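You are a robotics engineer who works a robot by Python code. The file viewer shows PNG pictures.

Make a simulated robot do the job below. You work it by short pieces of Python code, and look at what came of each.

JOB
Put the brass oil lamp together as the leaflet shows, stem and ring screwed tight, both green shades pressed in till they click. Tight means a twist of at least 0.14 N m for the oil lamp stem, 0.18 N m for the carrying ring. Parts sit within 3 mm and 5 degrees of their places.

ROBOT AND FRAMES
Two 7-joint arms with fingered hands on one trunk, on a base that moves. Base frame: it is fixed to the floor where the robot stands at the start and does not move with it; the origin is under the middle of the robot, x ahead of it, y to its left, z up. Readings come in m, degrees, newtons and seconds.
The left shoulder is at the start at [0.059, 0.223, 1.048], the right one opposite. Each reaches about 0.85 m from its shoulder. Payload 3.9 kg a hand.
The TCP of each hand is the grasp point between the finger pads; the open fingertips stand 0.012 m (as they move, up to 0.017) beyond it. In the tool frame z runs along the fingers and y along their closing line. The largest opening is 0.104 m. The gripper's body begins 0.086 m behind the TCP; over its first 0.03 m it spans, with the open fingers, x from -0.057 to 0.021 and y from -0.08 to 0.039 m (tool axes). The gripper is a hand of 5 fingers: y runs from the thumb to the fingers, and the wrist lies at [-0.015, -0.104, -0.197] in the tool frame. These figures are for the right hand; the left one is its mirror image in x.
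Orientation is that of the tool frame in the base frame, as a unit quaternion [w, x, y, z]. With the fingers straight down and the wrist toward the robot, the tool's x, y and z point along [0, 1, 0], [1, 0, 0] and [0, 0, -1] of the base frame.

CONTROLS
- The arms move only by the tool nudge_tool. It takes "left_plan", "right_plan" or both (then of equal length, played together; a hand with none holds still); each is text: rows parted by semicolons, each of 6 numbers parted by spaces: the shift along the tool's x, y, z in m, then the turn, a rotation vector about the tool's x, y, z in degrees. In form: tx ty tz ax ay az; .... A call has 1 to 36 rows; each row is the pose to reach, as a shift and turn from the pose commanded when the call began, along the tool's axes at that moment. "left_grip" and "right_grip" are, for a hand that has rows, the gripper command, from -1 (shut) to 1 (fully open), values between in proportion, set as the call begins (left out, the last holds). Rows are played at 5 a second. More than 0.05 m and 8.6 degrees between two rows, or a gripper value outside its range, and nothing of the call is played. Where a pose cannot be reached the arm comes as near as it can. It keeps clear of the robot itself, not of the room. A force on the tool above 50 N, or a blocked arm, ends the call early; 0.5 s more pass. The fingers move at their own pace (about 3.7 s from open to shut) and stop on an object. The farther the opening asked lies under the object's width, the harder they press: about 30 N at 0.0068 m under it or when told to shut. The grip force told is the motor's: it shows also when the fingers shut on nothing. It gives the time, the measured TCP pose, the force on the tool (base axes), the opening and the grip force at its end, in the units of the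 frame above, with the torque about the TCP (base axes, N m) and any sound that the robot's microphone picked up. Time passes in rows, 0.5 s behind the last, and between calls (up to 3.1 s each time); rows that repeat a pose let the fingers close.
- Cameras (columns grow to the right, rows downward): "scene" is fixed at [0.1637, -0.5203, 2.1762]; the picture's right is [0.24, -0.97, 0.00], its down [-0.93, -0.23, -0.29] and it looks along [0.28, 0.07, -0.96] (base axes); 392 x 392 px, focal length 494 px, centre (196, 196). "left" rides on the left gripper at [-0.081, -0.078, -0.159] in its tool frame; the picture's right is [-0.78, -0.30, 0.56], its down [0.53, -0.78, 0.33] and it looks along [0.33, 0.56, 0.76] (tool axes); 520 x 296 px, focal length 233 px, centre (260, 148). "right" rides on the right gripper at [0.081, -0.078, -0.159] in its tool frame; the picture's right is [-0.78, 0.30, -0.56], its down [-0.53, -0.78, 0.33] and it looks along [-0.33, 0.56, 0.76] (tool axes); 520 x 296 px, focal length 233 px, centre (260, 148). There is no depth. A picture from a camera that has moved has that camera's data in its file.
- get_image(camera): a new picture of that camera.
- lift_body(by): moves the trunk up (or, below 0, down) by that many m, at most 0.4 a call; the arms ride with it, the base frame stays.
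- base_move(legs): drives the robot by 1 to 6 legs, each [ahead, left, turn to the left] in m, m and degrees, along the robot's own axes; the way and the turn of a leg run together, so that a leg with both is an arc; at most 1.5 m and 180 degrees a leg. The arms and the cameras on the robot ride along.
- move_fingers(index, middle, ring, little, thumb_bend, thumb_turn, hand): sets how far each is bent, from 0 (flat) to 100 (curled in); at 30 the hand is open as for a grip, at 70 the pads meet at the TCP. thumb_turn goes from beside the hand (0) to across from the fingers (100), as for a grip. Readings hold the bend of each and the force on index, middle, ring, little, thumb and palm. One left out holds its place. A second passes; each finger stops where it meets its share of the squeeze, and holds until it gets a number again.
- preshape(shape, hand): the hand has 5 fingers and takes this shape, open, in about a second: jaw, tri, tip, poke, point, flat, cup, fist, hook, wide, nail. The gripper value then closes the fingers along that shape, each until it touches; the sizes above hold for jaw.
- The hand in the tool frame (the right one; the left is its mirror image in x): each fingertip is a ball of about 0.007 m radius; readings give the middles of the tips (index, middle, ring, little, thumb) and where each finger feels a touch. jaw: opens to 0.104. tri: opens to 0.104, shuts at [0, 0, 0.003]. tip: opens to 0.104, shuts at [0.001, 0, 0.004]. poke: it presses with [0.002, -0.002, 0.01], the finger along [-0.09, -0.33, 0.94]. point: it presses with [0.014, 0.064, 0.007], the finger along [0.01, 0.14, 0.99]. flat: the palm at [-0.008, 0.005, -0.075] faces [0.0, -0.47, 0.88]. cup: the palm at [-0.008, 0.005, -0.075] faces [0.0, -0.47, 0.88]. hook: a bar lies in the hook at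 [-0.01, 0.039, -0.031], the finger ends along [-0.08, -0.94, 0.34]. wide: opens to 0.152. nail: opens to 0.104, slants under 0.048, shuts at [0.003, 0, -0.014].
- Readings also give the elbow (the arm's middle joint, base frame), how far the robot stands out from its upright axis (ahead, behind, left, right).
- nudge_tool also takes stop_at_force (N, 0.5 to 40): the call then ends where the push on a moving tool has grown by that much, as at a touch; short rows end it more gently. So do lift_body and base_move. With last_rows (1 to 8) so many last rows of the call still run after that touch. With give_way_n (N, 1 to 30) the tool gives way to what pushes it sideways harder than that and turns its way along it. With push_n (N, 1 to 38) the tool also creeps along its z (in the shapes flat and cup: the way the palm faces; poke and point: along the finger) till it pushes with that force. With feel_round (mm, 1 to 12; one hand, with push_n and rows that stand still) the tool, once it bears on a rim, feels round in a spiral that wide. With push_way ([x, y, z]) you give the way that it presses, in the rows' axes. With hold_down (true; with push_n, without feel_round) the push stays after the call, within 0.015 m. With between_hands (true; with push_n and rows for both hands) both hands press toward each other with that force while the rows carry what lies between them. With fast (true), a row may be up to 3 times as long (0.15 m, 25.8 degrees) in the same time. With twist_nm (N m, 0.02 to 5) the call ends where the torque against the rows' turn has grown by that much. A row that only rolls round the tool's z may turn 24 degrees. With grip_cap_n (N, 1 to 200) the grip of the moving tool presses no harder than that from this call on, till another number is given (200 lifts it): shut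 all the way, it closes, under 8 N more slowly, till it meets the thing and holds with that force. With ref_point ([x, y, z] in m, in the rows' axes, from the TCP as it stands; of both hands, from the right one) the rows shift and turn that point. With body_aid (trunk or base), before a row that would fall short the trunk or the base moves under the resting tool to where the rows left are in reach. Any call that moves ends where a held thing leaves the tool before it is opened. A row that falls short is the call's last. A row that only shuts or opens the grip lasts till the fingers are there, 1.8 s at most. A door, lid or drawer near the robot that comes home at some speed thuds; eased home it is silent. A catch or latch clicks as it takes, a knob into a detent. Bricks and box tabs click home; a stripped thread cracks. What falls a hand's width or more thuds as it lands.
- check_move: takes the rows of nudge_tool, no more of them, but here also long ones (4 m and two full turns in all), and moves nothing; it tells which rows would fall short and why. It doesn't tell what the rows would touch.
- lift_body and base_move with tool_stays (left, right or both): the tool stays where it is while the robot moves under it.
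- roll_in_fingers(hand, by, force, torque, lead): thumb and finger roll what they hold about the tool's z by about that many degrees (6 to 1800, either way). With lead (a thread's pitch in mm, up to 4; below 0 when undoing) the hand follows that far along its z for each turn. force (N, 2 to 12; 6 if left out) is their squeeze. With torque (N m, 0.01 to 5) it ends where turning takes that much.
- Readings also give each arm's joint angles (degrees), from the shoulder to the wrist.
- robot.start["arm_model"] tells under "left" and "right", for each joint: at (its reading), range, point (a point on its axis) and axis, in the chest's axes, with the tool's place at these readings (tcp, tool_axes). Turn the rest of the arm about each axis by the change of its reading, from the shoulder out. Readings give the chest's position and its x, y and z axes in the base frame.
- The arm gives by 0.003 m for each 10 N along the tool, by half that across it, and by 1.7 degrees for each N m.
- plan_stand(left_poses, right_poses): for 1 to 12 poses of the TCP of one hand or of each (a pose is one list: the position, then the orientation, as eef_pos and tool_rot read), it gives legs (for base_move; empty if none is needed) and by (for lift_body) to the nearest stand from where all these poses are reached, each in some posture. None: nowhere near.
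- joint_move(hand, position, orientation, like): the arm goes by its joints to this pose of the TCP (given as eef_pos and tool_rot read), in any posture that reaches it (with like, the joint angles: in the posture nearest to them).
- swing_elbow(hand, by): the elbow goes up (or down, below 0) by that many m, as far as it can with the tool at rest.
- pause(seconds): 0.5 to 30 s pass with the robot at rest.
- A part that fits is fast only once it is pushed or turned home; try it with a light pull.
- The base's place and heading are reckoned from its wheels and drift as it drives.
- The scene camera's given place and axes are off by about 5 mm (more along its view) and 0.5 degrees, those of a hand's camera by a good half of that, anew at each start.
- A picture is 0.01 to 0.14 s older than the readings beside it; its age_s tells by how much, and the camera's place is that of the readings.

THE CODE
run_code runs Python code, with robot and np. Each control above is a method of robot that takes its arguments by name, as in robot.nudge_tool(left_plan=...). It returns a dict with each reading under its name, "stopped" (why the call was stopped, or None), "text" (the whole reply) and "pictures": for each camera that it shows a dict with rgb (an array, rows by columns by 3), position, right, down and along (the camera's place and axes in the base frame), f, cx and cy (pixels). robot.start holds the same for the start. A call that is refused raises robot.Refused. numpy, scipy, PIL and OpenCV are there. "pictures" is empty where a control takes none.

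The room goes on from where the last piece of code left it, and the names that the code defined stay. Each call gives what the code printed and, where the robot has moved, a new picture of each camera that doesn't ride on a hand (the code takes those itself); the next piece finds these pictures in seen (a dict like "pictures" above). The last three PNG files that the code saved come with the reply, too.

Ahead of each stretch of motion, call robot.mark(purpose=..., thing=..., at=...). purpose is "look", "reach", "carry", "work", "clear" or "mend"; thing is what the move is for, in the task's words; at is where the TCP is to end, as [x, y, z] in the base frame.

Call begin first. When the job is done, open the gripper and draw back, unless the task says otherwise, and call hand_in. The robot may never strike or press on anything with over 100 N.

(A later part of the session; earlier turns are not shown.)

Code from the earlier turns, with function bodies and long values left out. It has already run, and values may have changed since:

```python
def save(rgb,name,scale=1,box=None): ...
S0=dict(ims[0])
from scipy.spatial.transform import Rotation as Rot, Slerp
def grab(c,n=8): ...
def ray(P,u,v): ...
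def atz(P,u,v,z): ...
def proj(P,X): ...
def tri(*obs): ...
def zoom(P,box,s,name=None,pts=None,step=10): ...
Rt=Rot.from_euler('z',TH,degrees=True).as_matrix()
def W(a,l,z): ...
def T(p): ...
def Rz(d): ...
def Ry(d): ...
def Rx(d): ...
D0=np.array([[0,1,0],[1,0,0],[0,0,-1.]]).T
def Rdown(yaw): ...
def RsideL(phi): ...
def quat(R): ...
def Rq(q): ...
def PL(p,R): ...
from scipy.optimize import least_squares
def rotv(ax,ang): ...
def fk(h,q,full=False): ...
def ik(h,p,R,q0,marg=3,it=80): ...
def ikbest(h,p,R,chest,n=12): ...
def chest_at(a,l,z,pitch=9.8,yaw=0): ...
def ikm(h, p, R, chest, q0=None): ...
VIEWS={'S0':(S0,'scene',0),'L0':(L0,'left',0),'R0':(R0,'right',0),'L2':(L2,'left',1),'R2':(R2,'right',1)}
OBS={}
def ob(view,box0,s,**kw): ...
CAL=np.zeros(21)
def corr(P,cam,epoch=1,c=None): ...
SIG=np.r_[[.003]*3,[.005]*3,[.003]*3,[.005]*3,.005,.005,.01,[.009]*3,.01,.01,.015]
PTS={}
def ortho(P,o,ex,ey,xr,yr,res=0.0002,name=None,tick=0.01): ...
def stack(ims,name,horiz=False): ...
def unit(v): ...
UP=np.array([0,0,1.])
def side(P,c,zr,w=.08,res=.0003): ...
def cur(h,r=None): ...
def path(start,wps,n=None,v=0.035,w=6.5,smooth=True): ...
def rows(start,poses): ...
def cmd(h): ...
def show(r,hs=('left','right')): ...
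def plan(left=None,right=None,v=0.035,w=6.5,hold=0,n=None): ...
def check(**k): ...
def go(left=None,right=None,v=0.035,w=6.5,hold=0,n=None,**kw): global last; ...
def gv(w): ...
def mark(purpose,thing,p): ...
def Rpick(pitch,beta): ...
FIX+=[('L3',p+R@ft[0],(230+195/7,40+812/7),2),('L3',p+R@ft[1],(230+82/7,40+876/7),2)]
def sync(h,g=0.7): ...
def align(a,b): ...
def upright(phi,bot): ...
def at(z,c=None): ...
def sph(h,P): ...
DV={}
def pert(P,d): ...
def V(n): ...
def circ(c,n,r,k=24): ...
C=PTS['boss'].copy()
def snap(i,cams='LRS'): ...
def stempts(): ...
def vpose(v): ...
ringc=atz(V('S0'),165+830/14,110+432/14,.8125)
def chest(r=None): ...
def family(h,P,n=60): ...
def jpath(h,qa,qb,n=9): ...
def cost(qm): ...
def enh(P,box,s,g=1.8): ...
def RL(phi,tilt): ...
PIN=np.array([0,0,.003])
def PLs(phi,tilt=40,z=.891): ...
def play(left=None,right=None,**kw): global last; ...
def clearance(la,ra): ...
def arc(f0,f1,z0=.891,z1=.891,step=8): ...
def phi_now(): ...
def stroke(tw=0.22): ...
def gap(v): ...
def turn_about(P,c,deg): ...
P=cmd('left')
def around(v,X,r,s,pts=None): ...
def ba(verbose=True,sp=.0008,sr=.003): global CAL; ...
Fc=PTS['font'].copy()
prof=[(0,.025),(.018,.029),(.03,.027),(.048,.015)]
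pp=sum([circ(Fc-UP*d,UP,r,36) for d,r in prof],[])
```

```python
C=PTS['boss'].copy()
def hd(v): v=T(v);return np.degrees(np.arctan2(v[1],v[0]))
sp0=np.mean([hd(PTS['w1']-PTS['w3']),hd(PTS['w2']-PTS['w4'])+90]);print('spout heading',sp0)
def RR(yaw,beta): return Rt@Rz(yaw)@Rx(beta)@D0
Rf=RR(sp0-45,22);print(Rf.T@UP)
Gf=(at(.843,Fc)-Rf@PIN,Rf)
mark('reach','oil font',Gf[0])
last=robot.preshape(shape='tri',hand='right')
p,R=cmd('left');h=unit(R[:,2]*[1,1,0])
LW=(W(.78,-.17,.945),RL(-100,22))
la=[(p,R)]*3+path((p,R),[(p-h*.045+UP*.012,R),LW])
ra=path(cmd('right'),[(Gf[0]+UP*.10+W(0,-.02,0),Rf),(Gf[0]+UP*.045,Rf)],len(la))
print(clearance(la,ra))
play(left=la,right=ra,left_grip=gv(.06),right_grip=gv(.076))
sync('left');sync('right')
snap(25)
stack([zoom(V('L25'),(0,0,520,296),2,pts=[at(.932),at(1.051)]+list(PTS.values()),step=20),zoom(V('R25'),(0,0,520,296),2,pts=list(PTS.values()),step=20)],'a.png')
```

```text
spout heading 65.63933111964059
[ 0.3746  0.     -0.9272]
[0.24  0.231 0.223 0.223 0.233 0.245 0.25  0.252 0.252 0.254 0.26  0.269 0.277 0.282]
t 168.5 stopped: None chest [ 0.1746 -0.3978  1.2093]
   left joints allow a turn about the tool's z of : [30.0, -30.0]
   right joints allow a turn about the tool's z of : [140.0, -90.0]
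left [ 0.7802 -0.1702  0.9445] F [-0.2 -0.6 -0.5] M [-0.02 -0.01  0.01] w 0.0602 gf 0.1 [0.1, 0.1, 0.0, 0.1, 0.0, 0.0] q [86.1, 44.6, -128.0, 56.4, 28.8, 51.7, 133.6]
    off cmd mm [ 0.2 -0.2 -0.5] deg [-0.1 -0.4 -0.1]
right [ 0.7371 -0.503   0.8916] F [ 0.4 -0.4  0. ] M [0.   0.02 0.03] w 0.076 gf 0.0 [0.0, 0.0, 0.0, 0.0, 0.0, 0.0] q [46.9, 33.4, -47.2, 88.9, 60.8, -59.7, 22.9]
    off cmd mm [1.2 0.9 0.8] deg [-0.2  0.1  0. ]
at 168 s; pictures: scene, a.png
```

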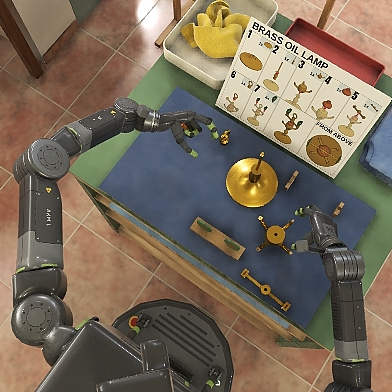

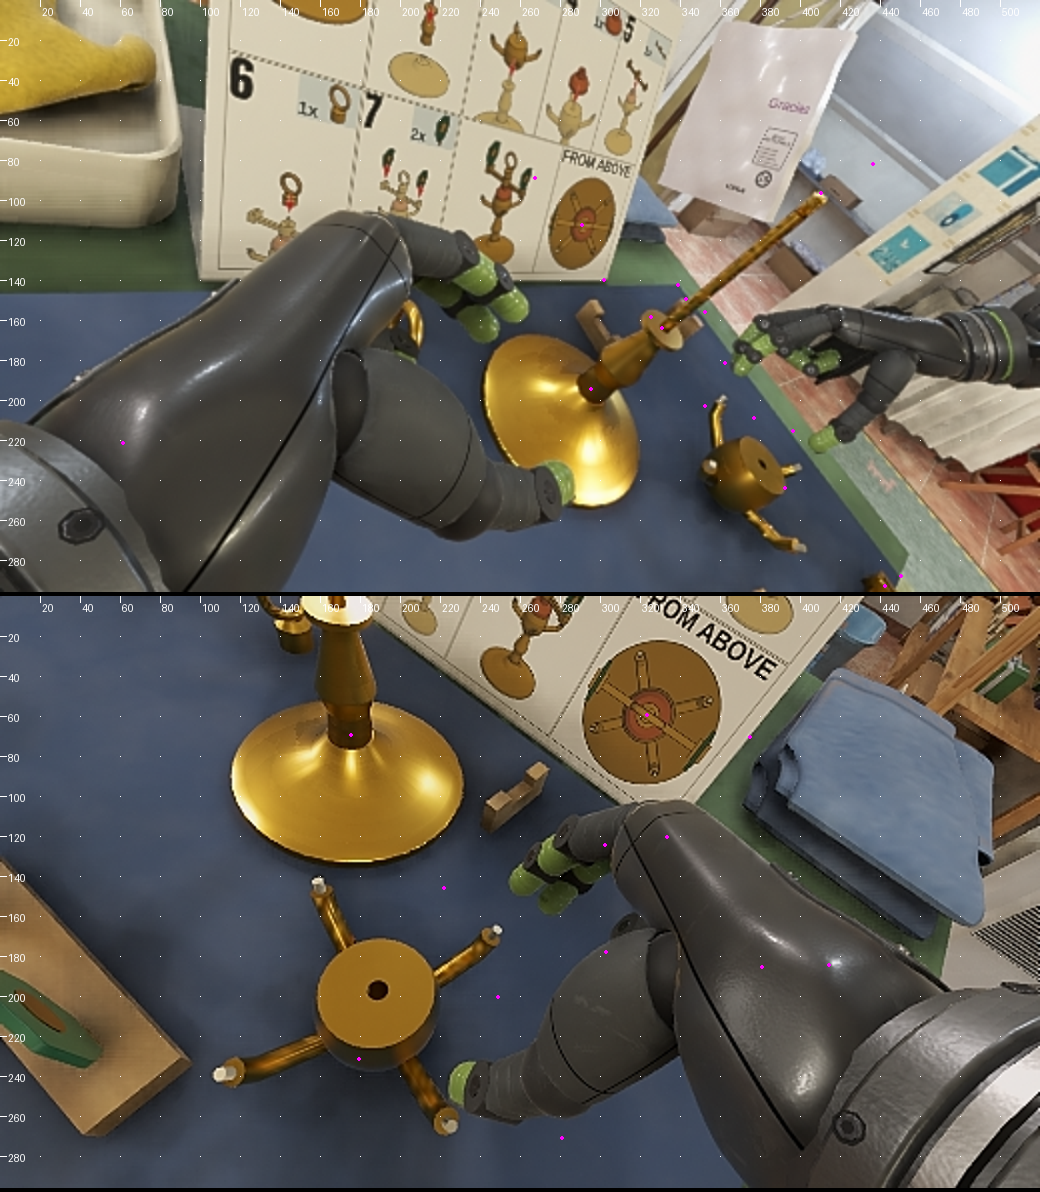

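```python
zoom(V('R25'),(95,130,260,280),7,'a.png')
stack([zoom(V('L25'),(335,190,420,285),9),zoom(V('S25'),(250,208,302,260),12)],'b.png',True)
save(np.hstack([S0['rgb'][90:330,150:380],VIEWS['S25'][0]['rgb'][90:330,150:380]]),'c.png',3)
```

```text
at 168 s; pictures: a.png, b.png, c.png
```

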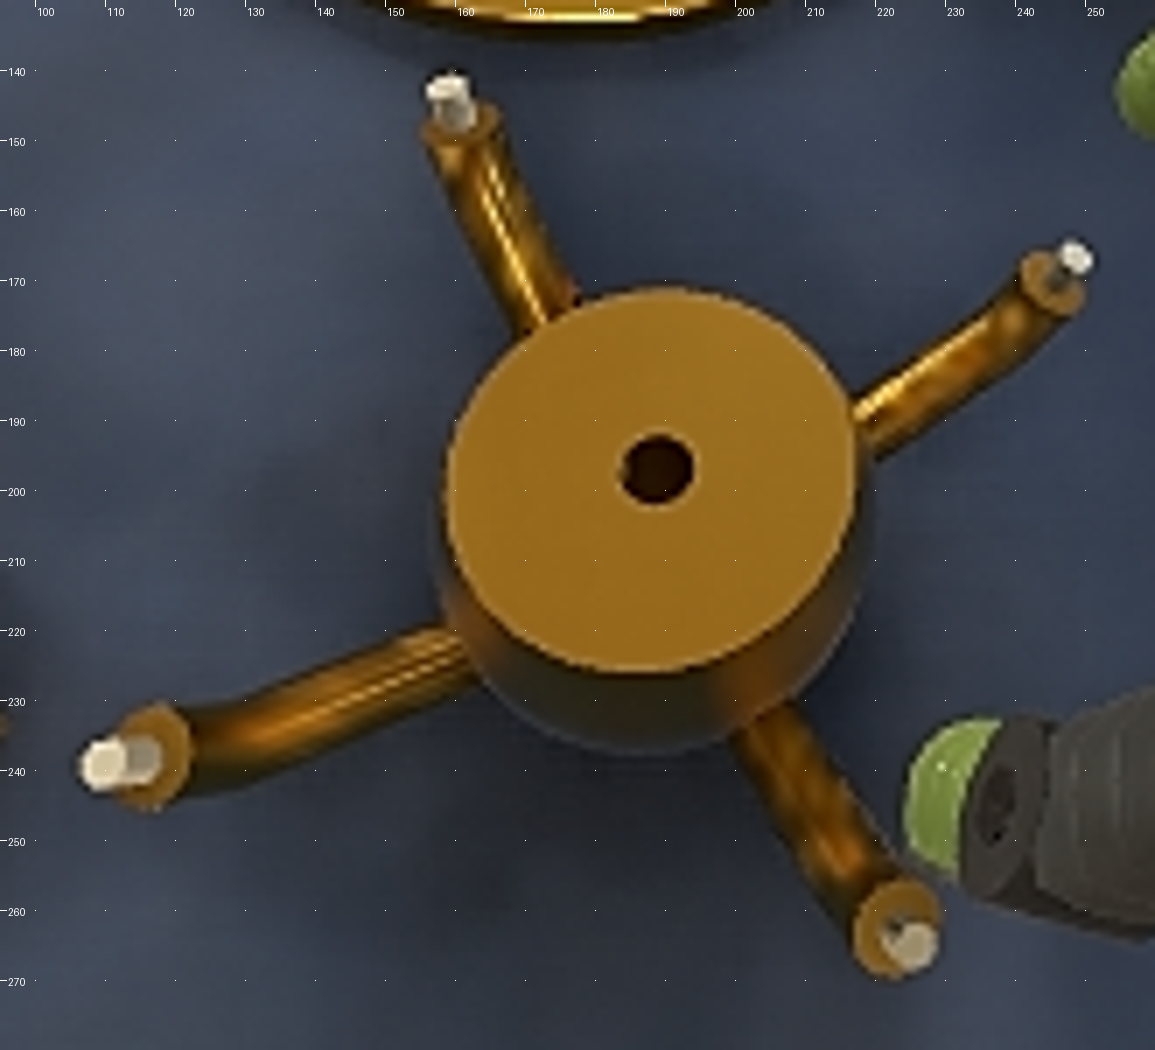

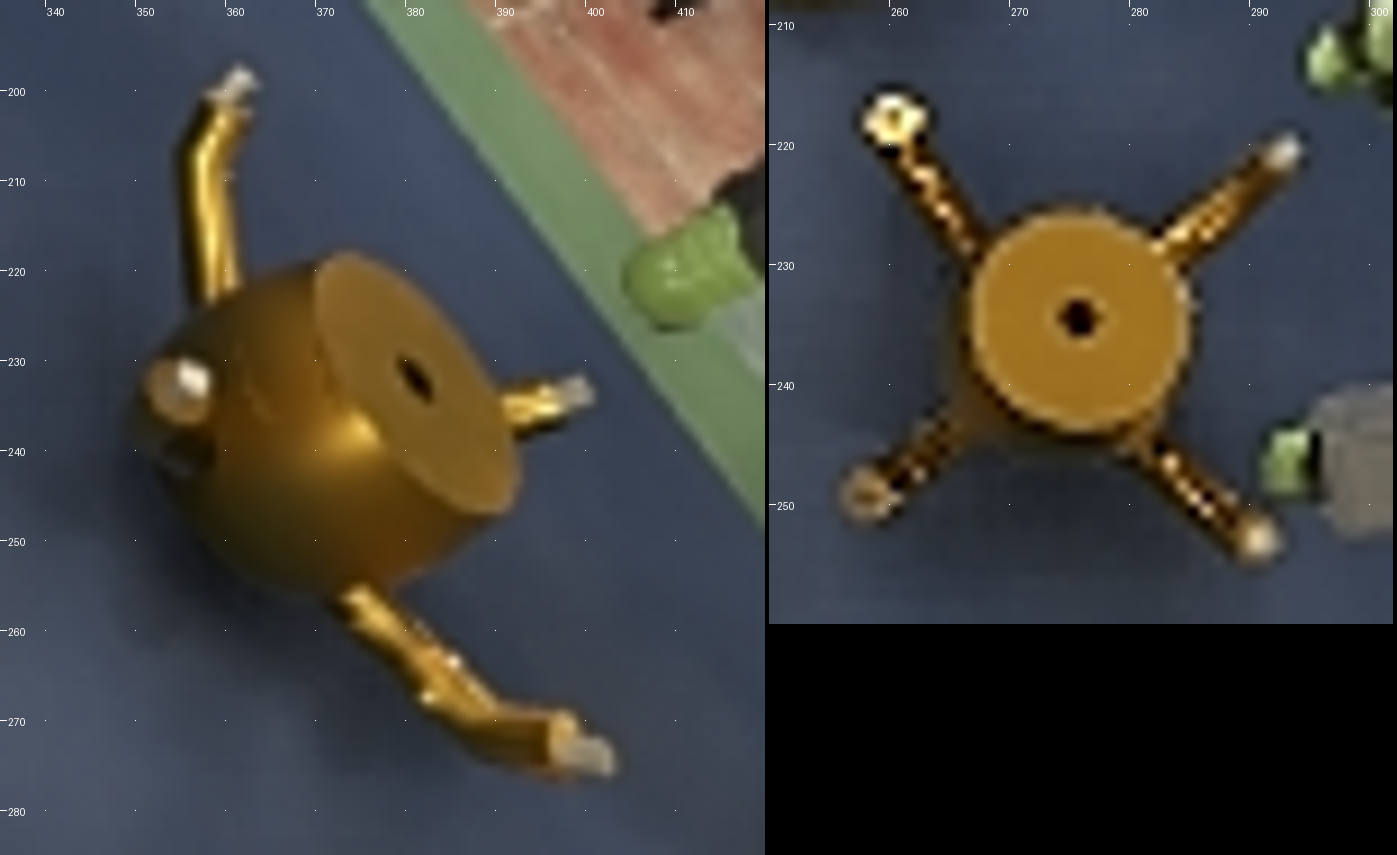

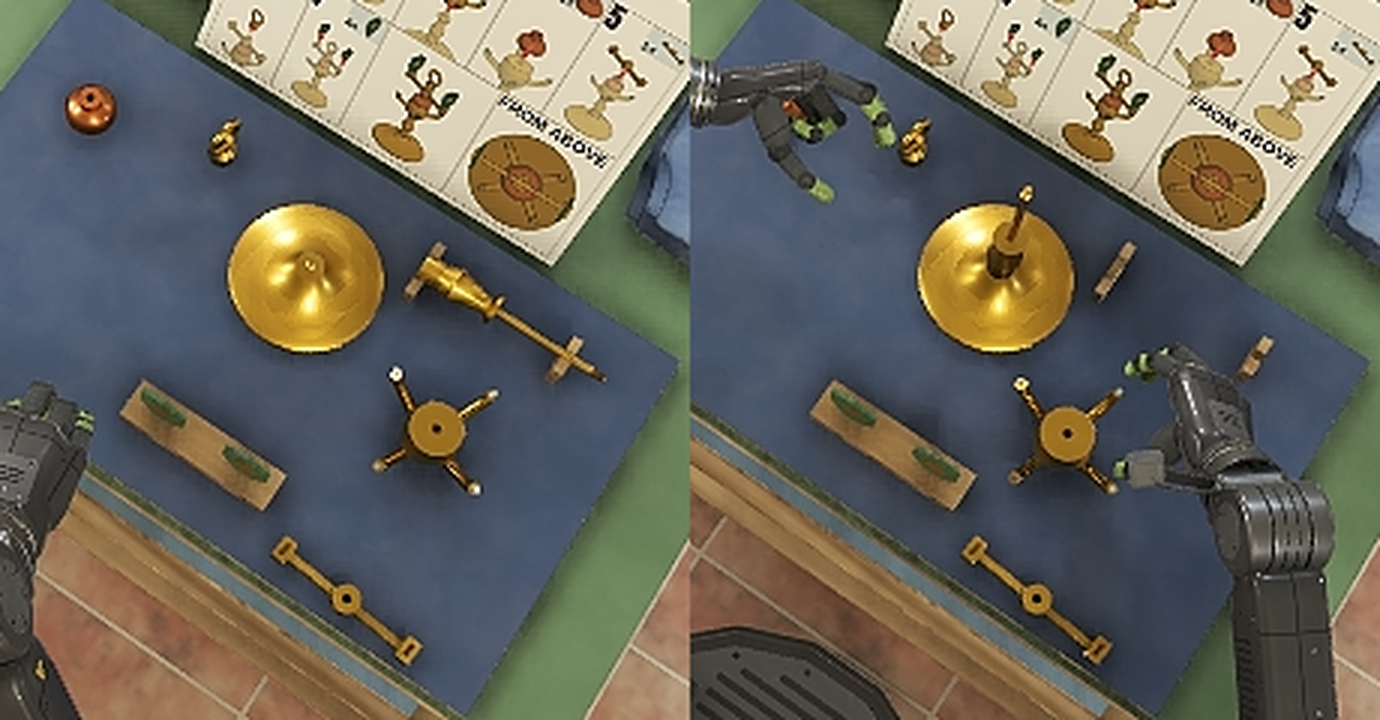

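```python
ob('R25',(95,130),7,f2=(657,469),v1=(447,87),v2=(1075,256),v3=(912,946),v4=(104,765))
ob('L25',(335,190),9,f2=(415,380),v1=(194,380),v2=(247,73),v3=(584,388),v4=(610,760))
ob('S25',(250,208),12,f2=(1079-769,317),v2=(1287-769,149),v3=(1260-769,537))
ob('R25',(0,-298),2,lfc=(648,715));ob('L25',(0,0),2,lfc=(582,225))
ba(['f2','v1','v2','v3','v4','boss','lid','m3'])
stack([around('L25',at(1.051),16,14),around('S25',at(1.051),10,22)],'a.png',True)
stack([side(V(v),PTS['boss'],(.83,1.07),.03,.00025) for v in ('L25','R25')]+[side(V('L25'),PTS['f2'],(.79,.89),.07,.00025)],'b.png',True)
```

```text
m3 [ 0.9376 -0.6641  0.8119] [1.3 1.1 1.2] [('L2', 0.4), ('L3', 0.1), ('L6', 0.2), ('R13', 0.0), ('R2', 0.3), ('R6', 0.2), ('S0', 0.2)]
boss [ 0.8056 -0.3246  0.8525] [1.  0.7 1. ] [('L2', 0.4), ('L6', 0.1), ('R2', 0.4), ('R6', 0.2)]
lid [ 0.8343 -0.0518  0.8454] [1.3 1.2 1.5] [('L0', 0.2), ('L13', 0.6), ('R0', 0.7), ('R10', 0.1), ('R11', 0.0), ('S0', 0.2)]
f2 [ 0.7009 -0.4602  0.8621] [1.  0.9 1.3] [('L25', 0.1), ('R25', 0.0), ('S25', 0.3)]
v1 [ 0.7198 -0.3982  0.8603] [1.  0.9 1.1] [('L25', 0.3), ('R25', 0.2)]
v2 [ 0.7628 -0.4793  0.8611] [1.1 0.9 1.2] [('L25', 0.4), ('R25', 0.2), ('S25', 0.2)]
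v3 [ 0.6819 -0.5221  0.8593] [1.1 0.9 1.5] [('L25', 0.2), ('R25', 0.2), ('S25', 0.5)]
v4 [ 0.6385 -0.4414  0.8602] [1.1 1.  1.3] [('L25', 0.2), ('R25', 0.1)]
cal [ 0.0034 -0.0016  0.0039  0.0006  0.0023 -0.0003  0.0002  0.0013 -0.0016 -0.0084 -0.0028  0.0012] sd [0.8 0.9 1.1 1.9 2.1 2.2 1.2 1.1 1.2 2.4 2.4 2.2] cost 36.2
L25 (394, 80); S25 (252, 143);
at 168 s; pictures: a.png, b.png
```

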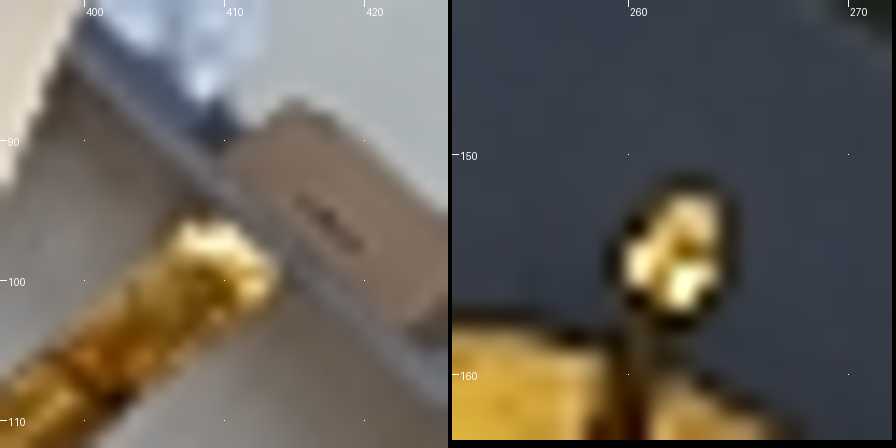

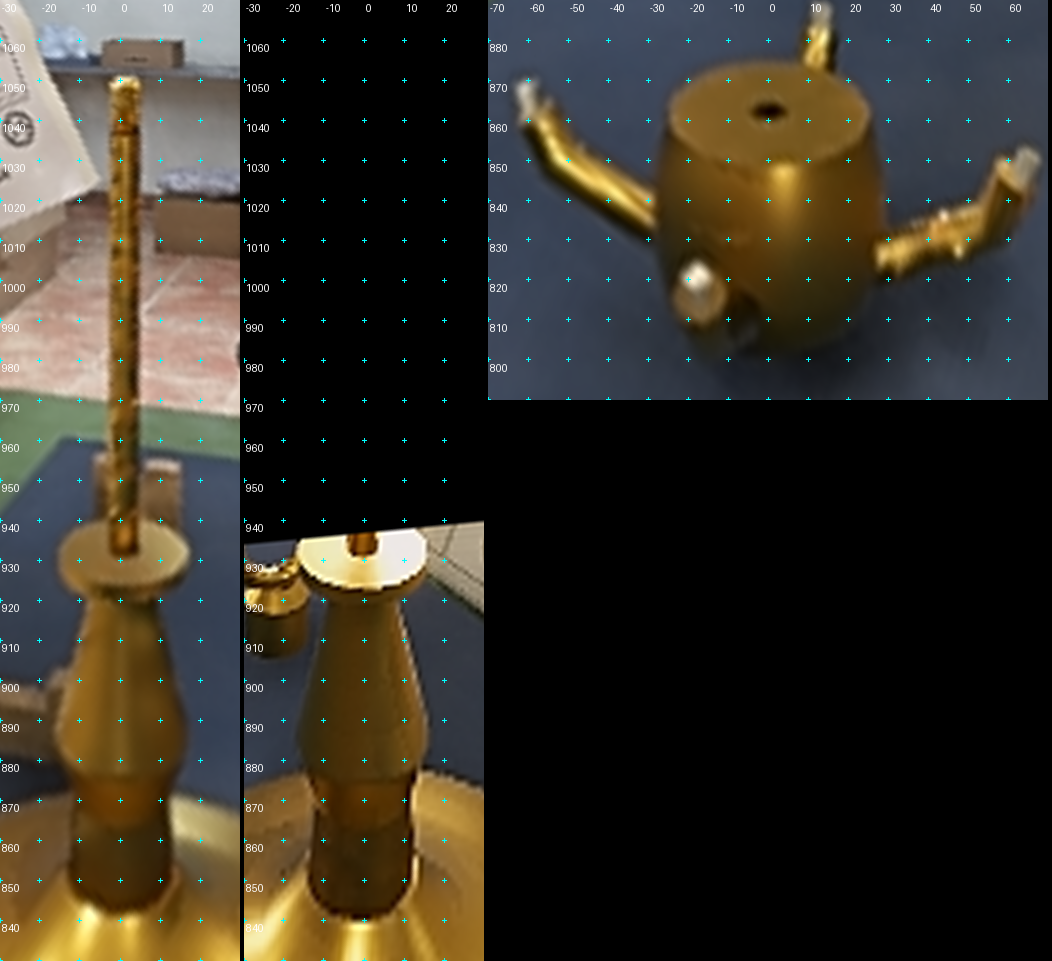

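```python
Fc=PTS['f2'].copy();C=PTS['boss'].copy()
sp0=np.mean([hd(PTS['v1']-PTS['v3']),hd(PTS['v2']-PTS['v4'])+90]);print('spout heading',sp0)
Rf=RR(sp0-45,22);Gf=(at(.8425,Fc)-Rf@PIN,Rf)
mark('reach','oil font',Gf[0])
go(right=[(Gf[0]+UP*.038,Rf),Gf],v=.02)
sync('right',.5);snap(26)
pp=circ(Fc,UP,.0245)+[Fc]+[PTS[k] for k in('v1','v2','v3','v4')]
stack([around('R26',Fc,80,4,pp),around('L26',Fc,53,6,pp)],'a.png',True)
```

```text
spout heading 73.01411204966723
t 170.0 stopped: None chest [ 0.1746 -0.3976  1.2093]
   right joints allow a turn about the tool's z of : [160.0, -90.0]
right [ 0.7018 -0.4603  0.8465] F [-0.2  0.2  0.8] M [-0.   -0.02  0.  ] w 0.076 gf 0.0 [0.1, 0.1, 0.0, 0.1, 0.0, 0.1] q [42.7, 30.4, -50.5, 89.5, 59.9, -56.3, 18.0]
    off cmd mm [0.3 0.9 1.2] deg [-0.3 -0.   0.1]
R26 (178, 100); L26 (328, 179);
at 170 s; pictures: scene, a.png
```

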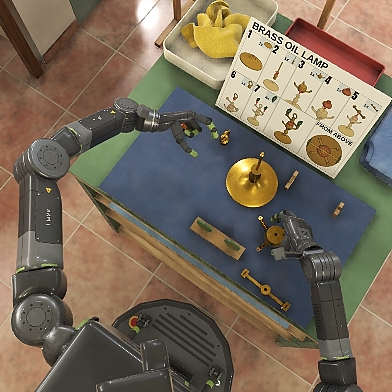

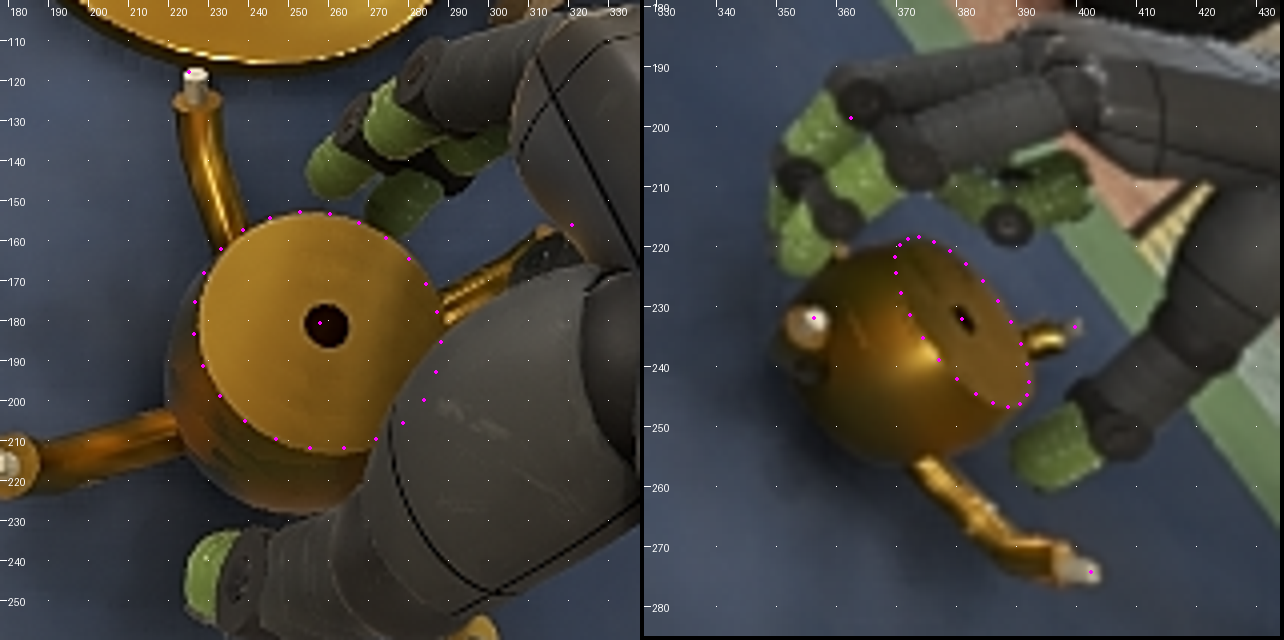

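```python
ob('R26',(178,100),4,f2=(326,326),v1=(196,75));ob('L26',(328,179),6,f2=(964-644,320),v1=(817-644,319),v4=(1094-644,574))
play(right=[Gf]*5,right_grip=-1,grip_cap_n=22)
if last['right_gripper_width']>.045 and last['right_grasp_force']>15:
    mark('carry','oil font',at(1.09))
    go(right=[(Gf[0]+UP*.06,Rf)],v=.02)
    snap(27);p,R=cur('right');Fh=Fc+UP*.06
    pp=circ(Fh,UP,.0245)+[Fh]+[PTS[k]+UP*.06 for k in('v1','v2','v3','v4')]
    stack([around('R27',Fh,90,4,pp),around('L27',Fh,60,6,pp)],'a.png',True)
```

```text
t 171.5 stopped: None chest [ 0.1747 -0.3976  1.2093]
   left_mean force : [0.19, 0.08, -0.11]
   right_mean force : [0.44, 0.38, -0.01]
   right_touch : [[0.0078, 0.0284, 0.0029], [-0.0076, 0.0283, 0.0042], None, None, [-0.0005, -0.0278, 0.0027]]
   right joints allow a turn about the tool's z of : [160.0, -90.0]
right [ 0.7013 -0.4611  0.8471] F [0.1 0.6 0.1] M [-0.01 -0.01 -0.03] w 0.0516 gf 22.4 [5.2, 5.4, 0.1, 0.0, 10.0, 0.0] q [42.5, 30.5, -50.5, 89.7, 59.8, -56.1, 18.1]
    off cmd mm [-0.2  0.1  1.8] deg [-0.3 -0.   0.1]
t 173.0 stopped: None chest [ 0.1743 -0.3984  1.2089]
   right_touch : [[0.0074, 0.0265, 0.0032], [-0.0083, 0.0283, 0.003], None, None, [-0.001, -0.0295, 0.0034]]
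   right joints allow a turn about the tool's z of : [170.0, -110.0]
right [ 0.7009 -0.4613  0.9057] F [-0.3  0.3 -3.9] M [ 0.02  0.03 -0.03] w 0.0465 gf 21.7 [10.7, 10.6, 0.1, 0.1, 21.3, 0.0] q [47.6, 32.5, -49.6, 95.1, 62.3, -61.9, 23.1]
    off cmd mm [-0.6 -0.1  0.4] deg [0.4 0.1 0.1]
R27 (168, 88); L27 (352, 156);
at 173 s; pictures: scene, a.png
```

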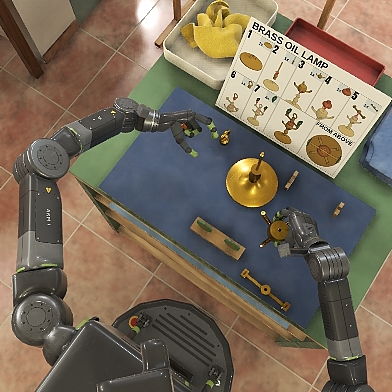

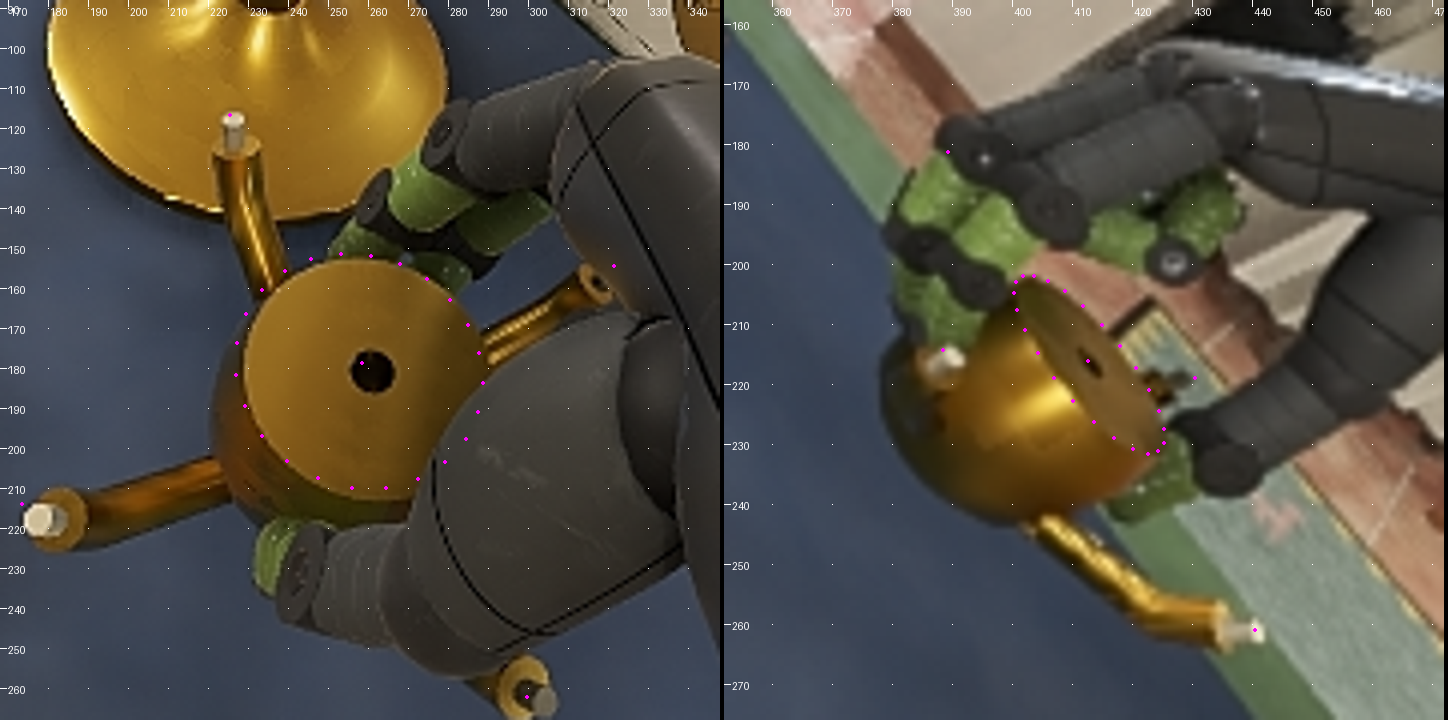

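```python
YAW=40
Rf2=RR(YAW,22)
def PF(zbot): return at(zbot+.0305)-Rf2@PIN,Rf2
wp=[(W(.715,-.445,1.075),RR(34,22)),(W(.77,-.37,1.11),Rf2),(PF(1.072)[0],Rf2),PF(1.058)]
check(right=wp+[PF(.932)])
go(right=wp);sync('right',.5);snap(28)
Fh=at(1.108)
stack([around('R28',Fh,100,5),zoom(V('L28'),(390,0,520,140),7)],'a.png',True)
stack([side(V(v),C,(.90,1.14),.075,.00025) for v in ('L28','R28')],'b.png',True)
```

```text
[15] every row is in reach
right fingertips at the last pose, as now bent (base frame): [[0.665, -0.571, 0.966], [0.67, -0.587, 0.959], [0.648, -0.638, 1.017], [0.652, -0.651, 1.017], [0.606, -0.601, 0.963]]
t 176.0 stopped: None chest [ 0.1768 -0.3965  1.2082]
   right_touch : [[0.0084, 0.0278, 0.0038], [-0.0079, 0.0284, 0.0057], None, None, [-0.0011, -0.0276, 0.0026]]
   right joints allow a turn about the tool's z of : [70.0, -30.0]
right [ 0.8067 -0.3263  1.0924] F [-0.  -0.4 -3. ] M [ 0.01  0.   -0.01] w 0.0457 gf 21.9 [10.2, 10.9, 0.0, 0.1, 20.7, 0.0] q [81.7, 0.9, -48.1, 47.5, 73.9, -74.9, 3.7]
    off cmd mm [ 0.4 -0.8  1.1] deg [ 0.3 -0.1 -0. ]
R28 (157, 79);
at 176 s; pictures: scene, a.png, b.png
```

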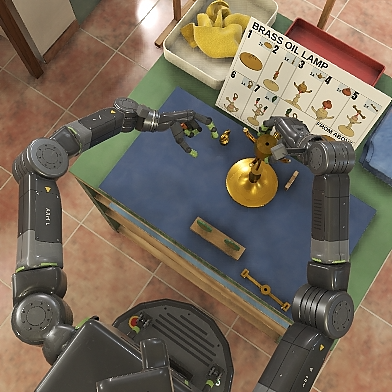

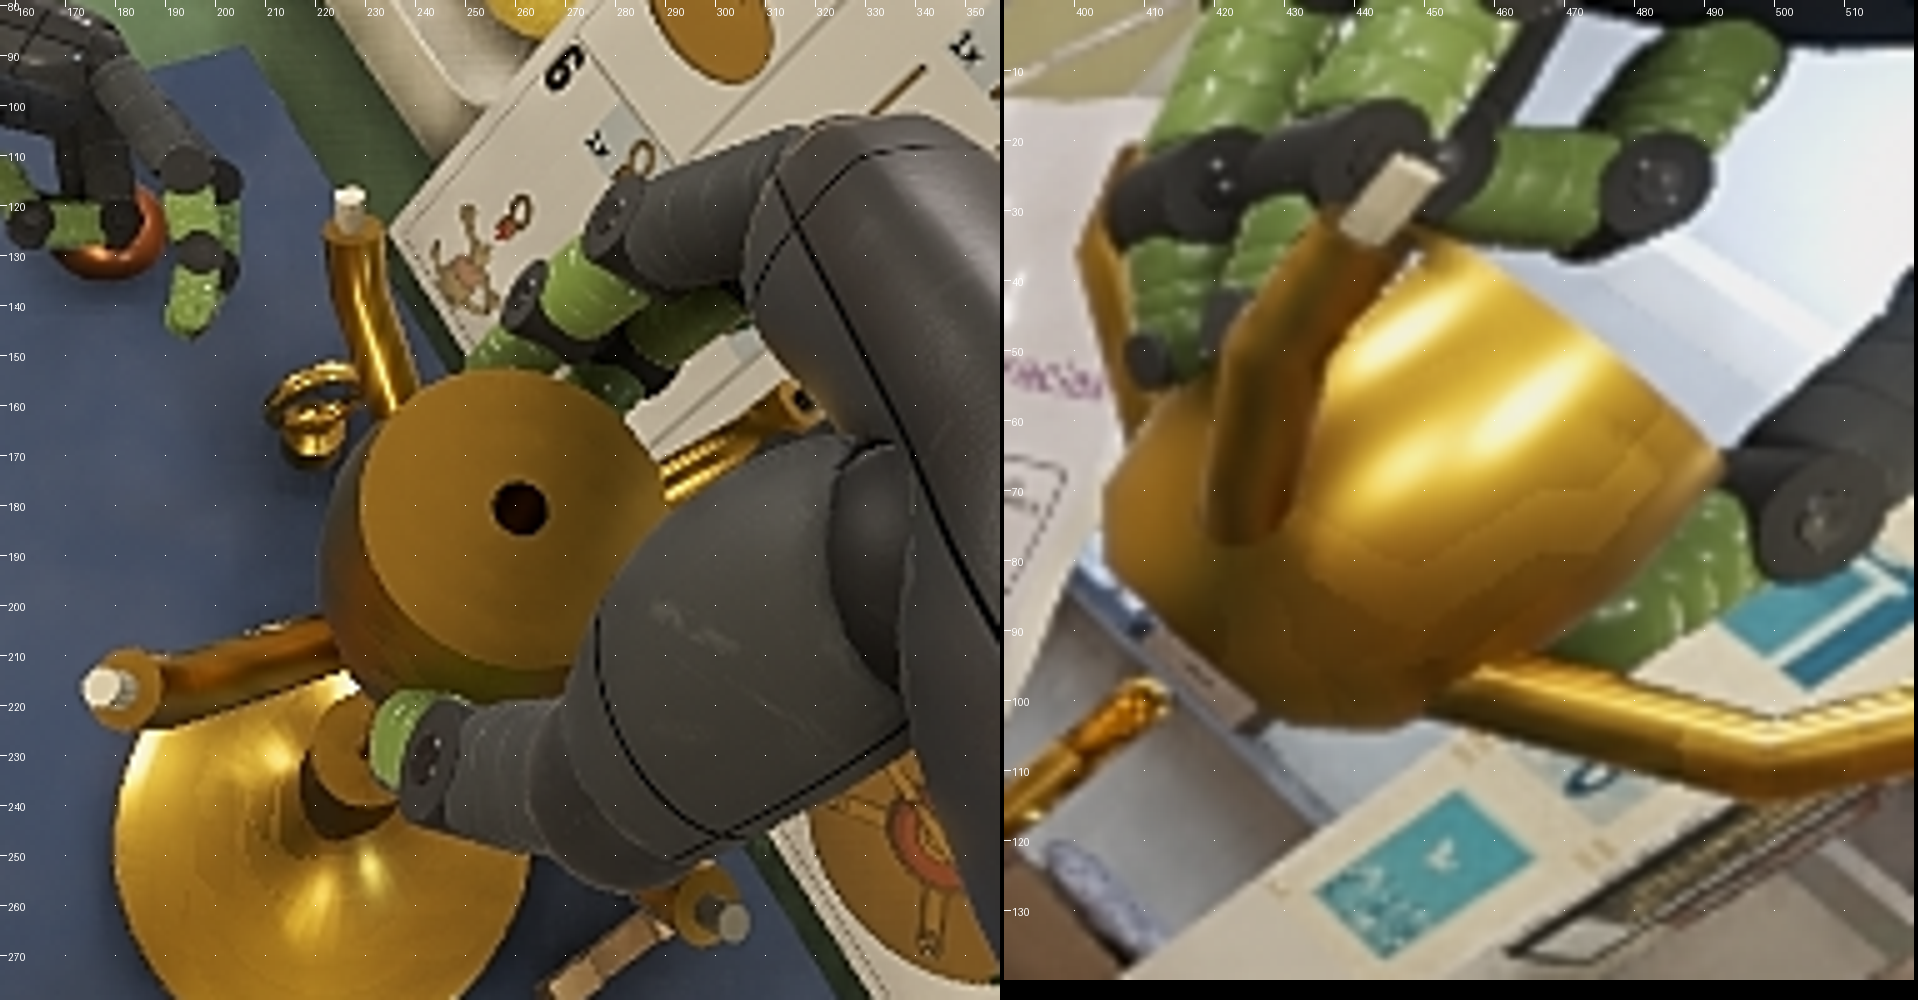

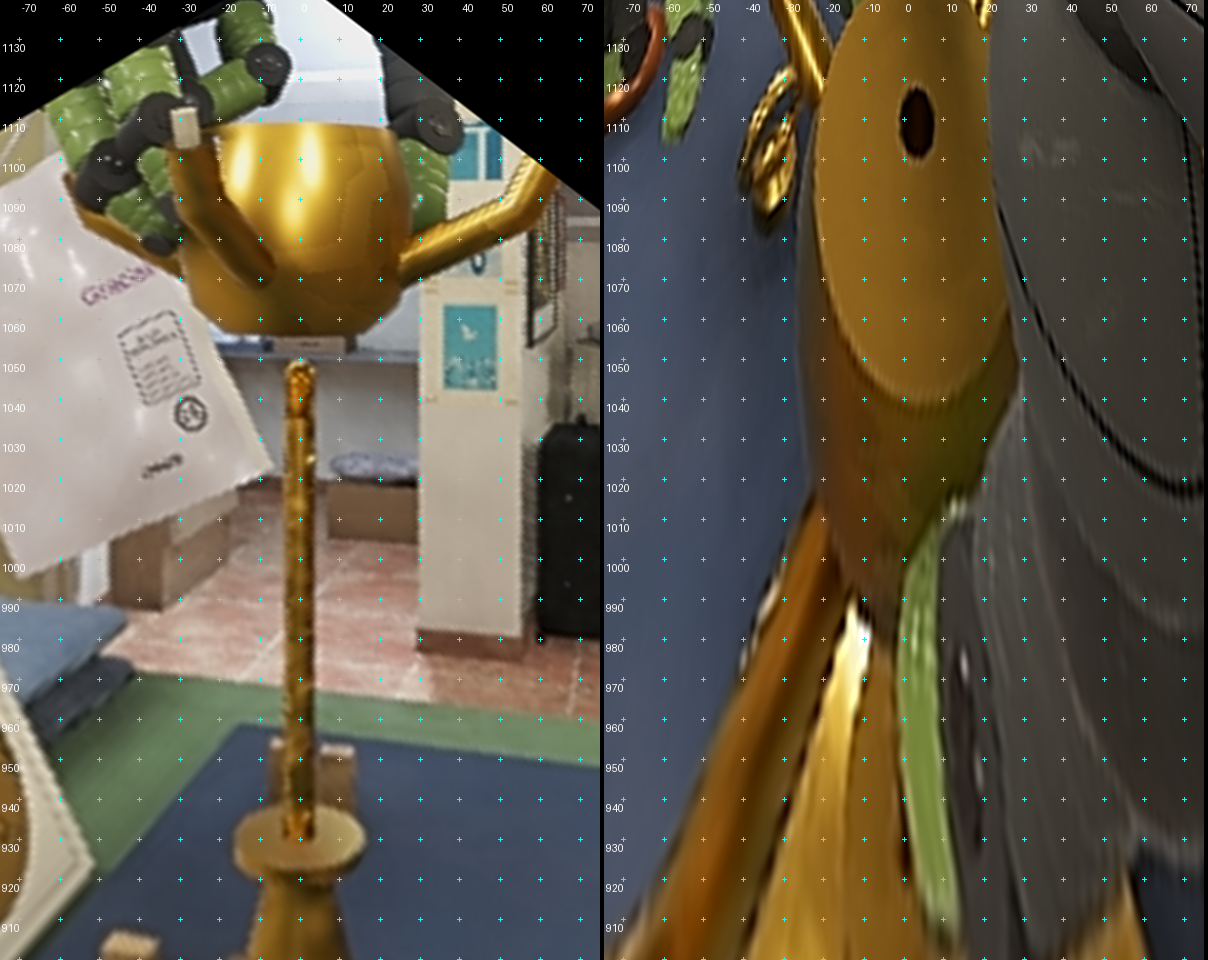

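```python
def fitbody(obs,x0,prior=None):
    # obs: (view, model point, uv); pose = position + rotvec applied to heading x0[3]
    def body(x): return x[:3],Rot.from_rotvec([x[4],x[5],0]).as_matrix()@Rt@Rz(np.degrees(x[3]))
    def res(x):
        p,R=body(x);o=[(proj(v,p+R@np.array(m))-uv)/.4 for v,m,uv in obs]
        if prior: o.append(x[4:6]/prior)
        return np.concatenate(o)
    s=least_squares(res,np.r_[x0[0],np.radians(x0[1]),0,0]);p,R=body(s.x)
    print('fit',T(p),'heading',round(hd(R[:,0]),2),'tilt',np.degrees(T(R[:,2])[:2]).round(2),'res px',np.abs(s.fun*.4).max().round(2));return p,R
rw=.065;dz=-.002
def uvz(b,s,x,y): return np.array([b[0]+x/s,b[1]+y/s])
P=V('R28');b=(157,79)
fp,fR=fitbody([(P,(0,0,0),uvz(b,5,521,508)),(P,(rw,0,dz),uvz(b,5,350,195)),(P,(-rw,0,dz),uvz(b,5,735,925)),(P,(0,rw,dz),uvz(b,5,101,688)),(V('L28'),(rw,0,dz),uvz((390,0),7,1420-1004,163))],(at(1.108),85))
print('bottom',T(fp-.05*fR[:,2]),T(C))
pp=circ(at(.932),UP,.016)+circ(at(.8165),UP,.075,70)+[PTS['m2']]
stack([zoom(P,(170,190,280,296),8,pts=pp),zoom(P,(180,70,240,130),8,pts=pp)],'a.png',True)
for v in ('L28','R28'): print(v,T(unit(np.cross(C-V(v)['position'],UP))))
side(V('L28'),C,(1.02,1.12),.04,.0001).save('b.png')
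```

```text
fit [ 0.808  -0.3269  1.1078] heading 85.97 tilt [ 0.45 -0.44] res px 0.42
bottom [ 0.8076 -0.3265  1.0578] [ 0.8056 -0.3246  0.8525]
L28 [-0.9616 -0.2744  0.    ]
R28 [ 0.5283 -0.849   0.    ]
at 176 s; pictures: a.png, b.png
```

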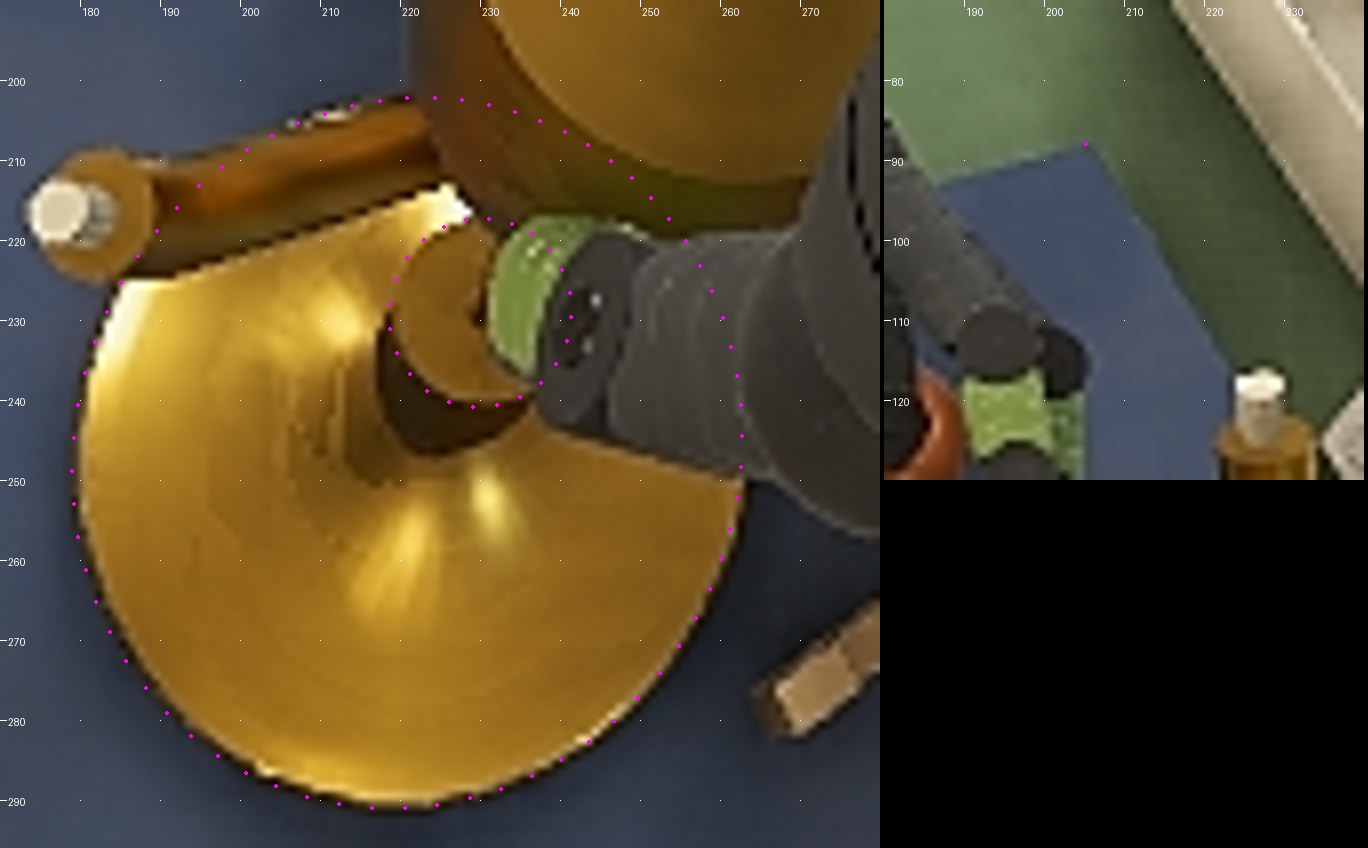

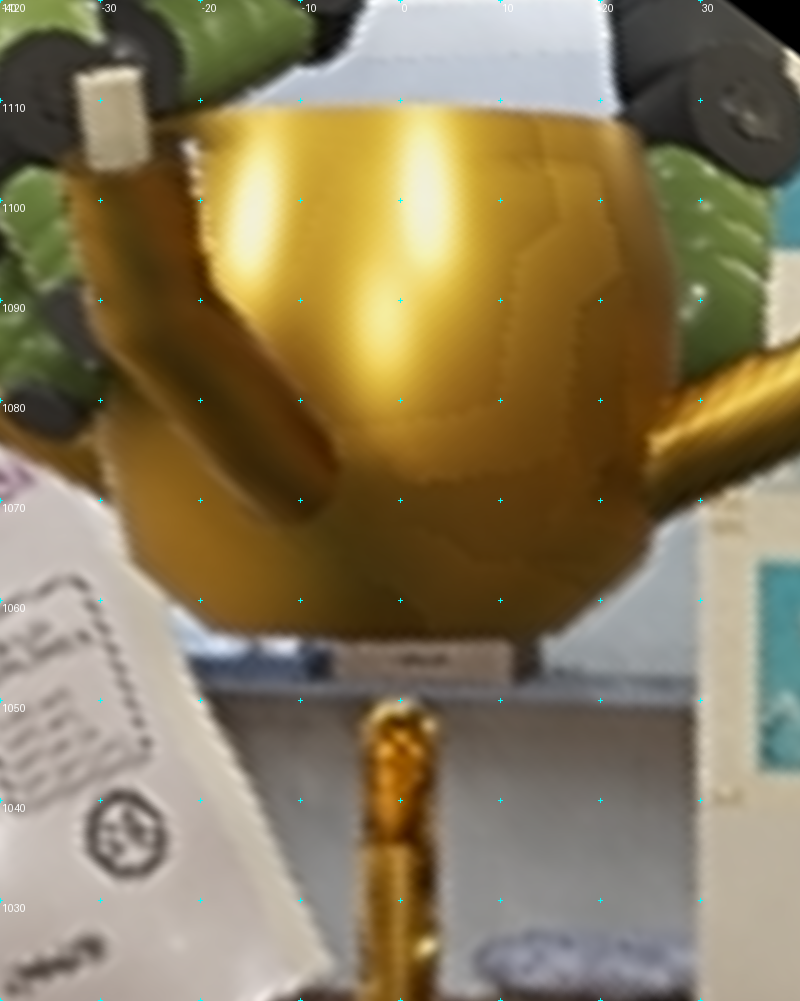

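```python
def carry_fix(h,pt,axis,target,yaw=0):
    p,R=cmd(h);Q=Rz(yaw)@align(axis,UP);return target+Q@(p-pt),Q@R
fb=fp-.05*fR[:,2]
P1=carry_fix('right',fb,fR[:,2],at(1.055)+W(.0002,-.0001,0))
mark('carry','oil font',P1[0]-UP*.123)
play(right=path(cmd('right'),[P1],2)+path(P1,[(P1[0]-UP*.03,P1[1])],v=.004),stop_at_force=3.5)
snap(29)
stack([side(V('L29'),C,(.90,1.14),.075,.00025),around('R29',at(1.08),100,4)],'b.png',True)
```

```text
t 178.5 stopped: stopped in row 10 (right hand): the force on the tool changed by as much as was asked; the commanded pose now lies on the row's line, as far along as the tool got chest [ 0.1767 -0.3965  1.2082]
   right_touch : [[0.0084, 0.0285, 0.0043], [-0.0078, 0.0279, 0.0052], None, None, [-0.0007, -0.0282, 0.0032]]
   right joints allow a turn about the tool's z of : [80.0, -30.0]
   stopped in row 10 (right hand) : the force on the tool changed by as much as was asked; the commanded pose now lies on the row's line, as far along as the tool got
right [ 0.8042 -0.3233  1.071 ] F [ 0.6 -0.3 -4.1] M [ 0.03 -0.01 -0.01] w 0.0457 gf 21.9 [10.2, 11.2, 0.1, 0.0, 20.6, 0.1] q [79.2, 1.4, -48.6, 49.6, 72.5, -73.6, 4.1]
    off cmd mm [-0.2  0.5 12. ] deg [0.2 0.1 0.1]
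R29 (159, 84);
at 178 s; pictures: scene, b.png
```

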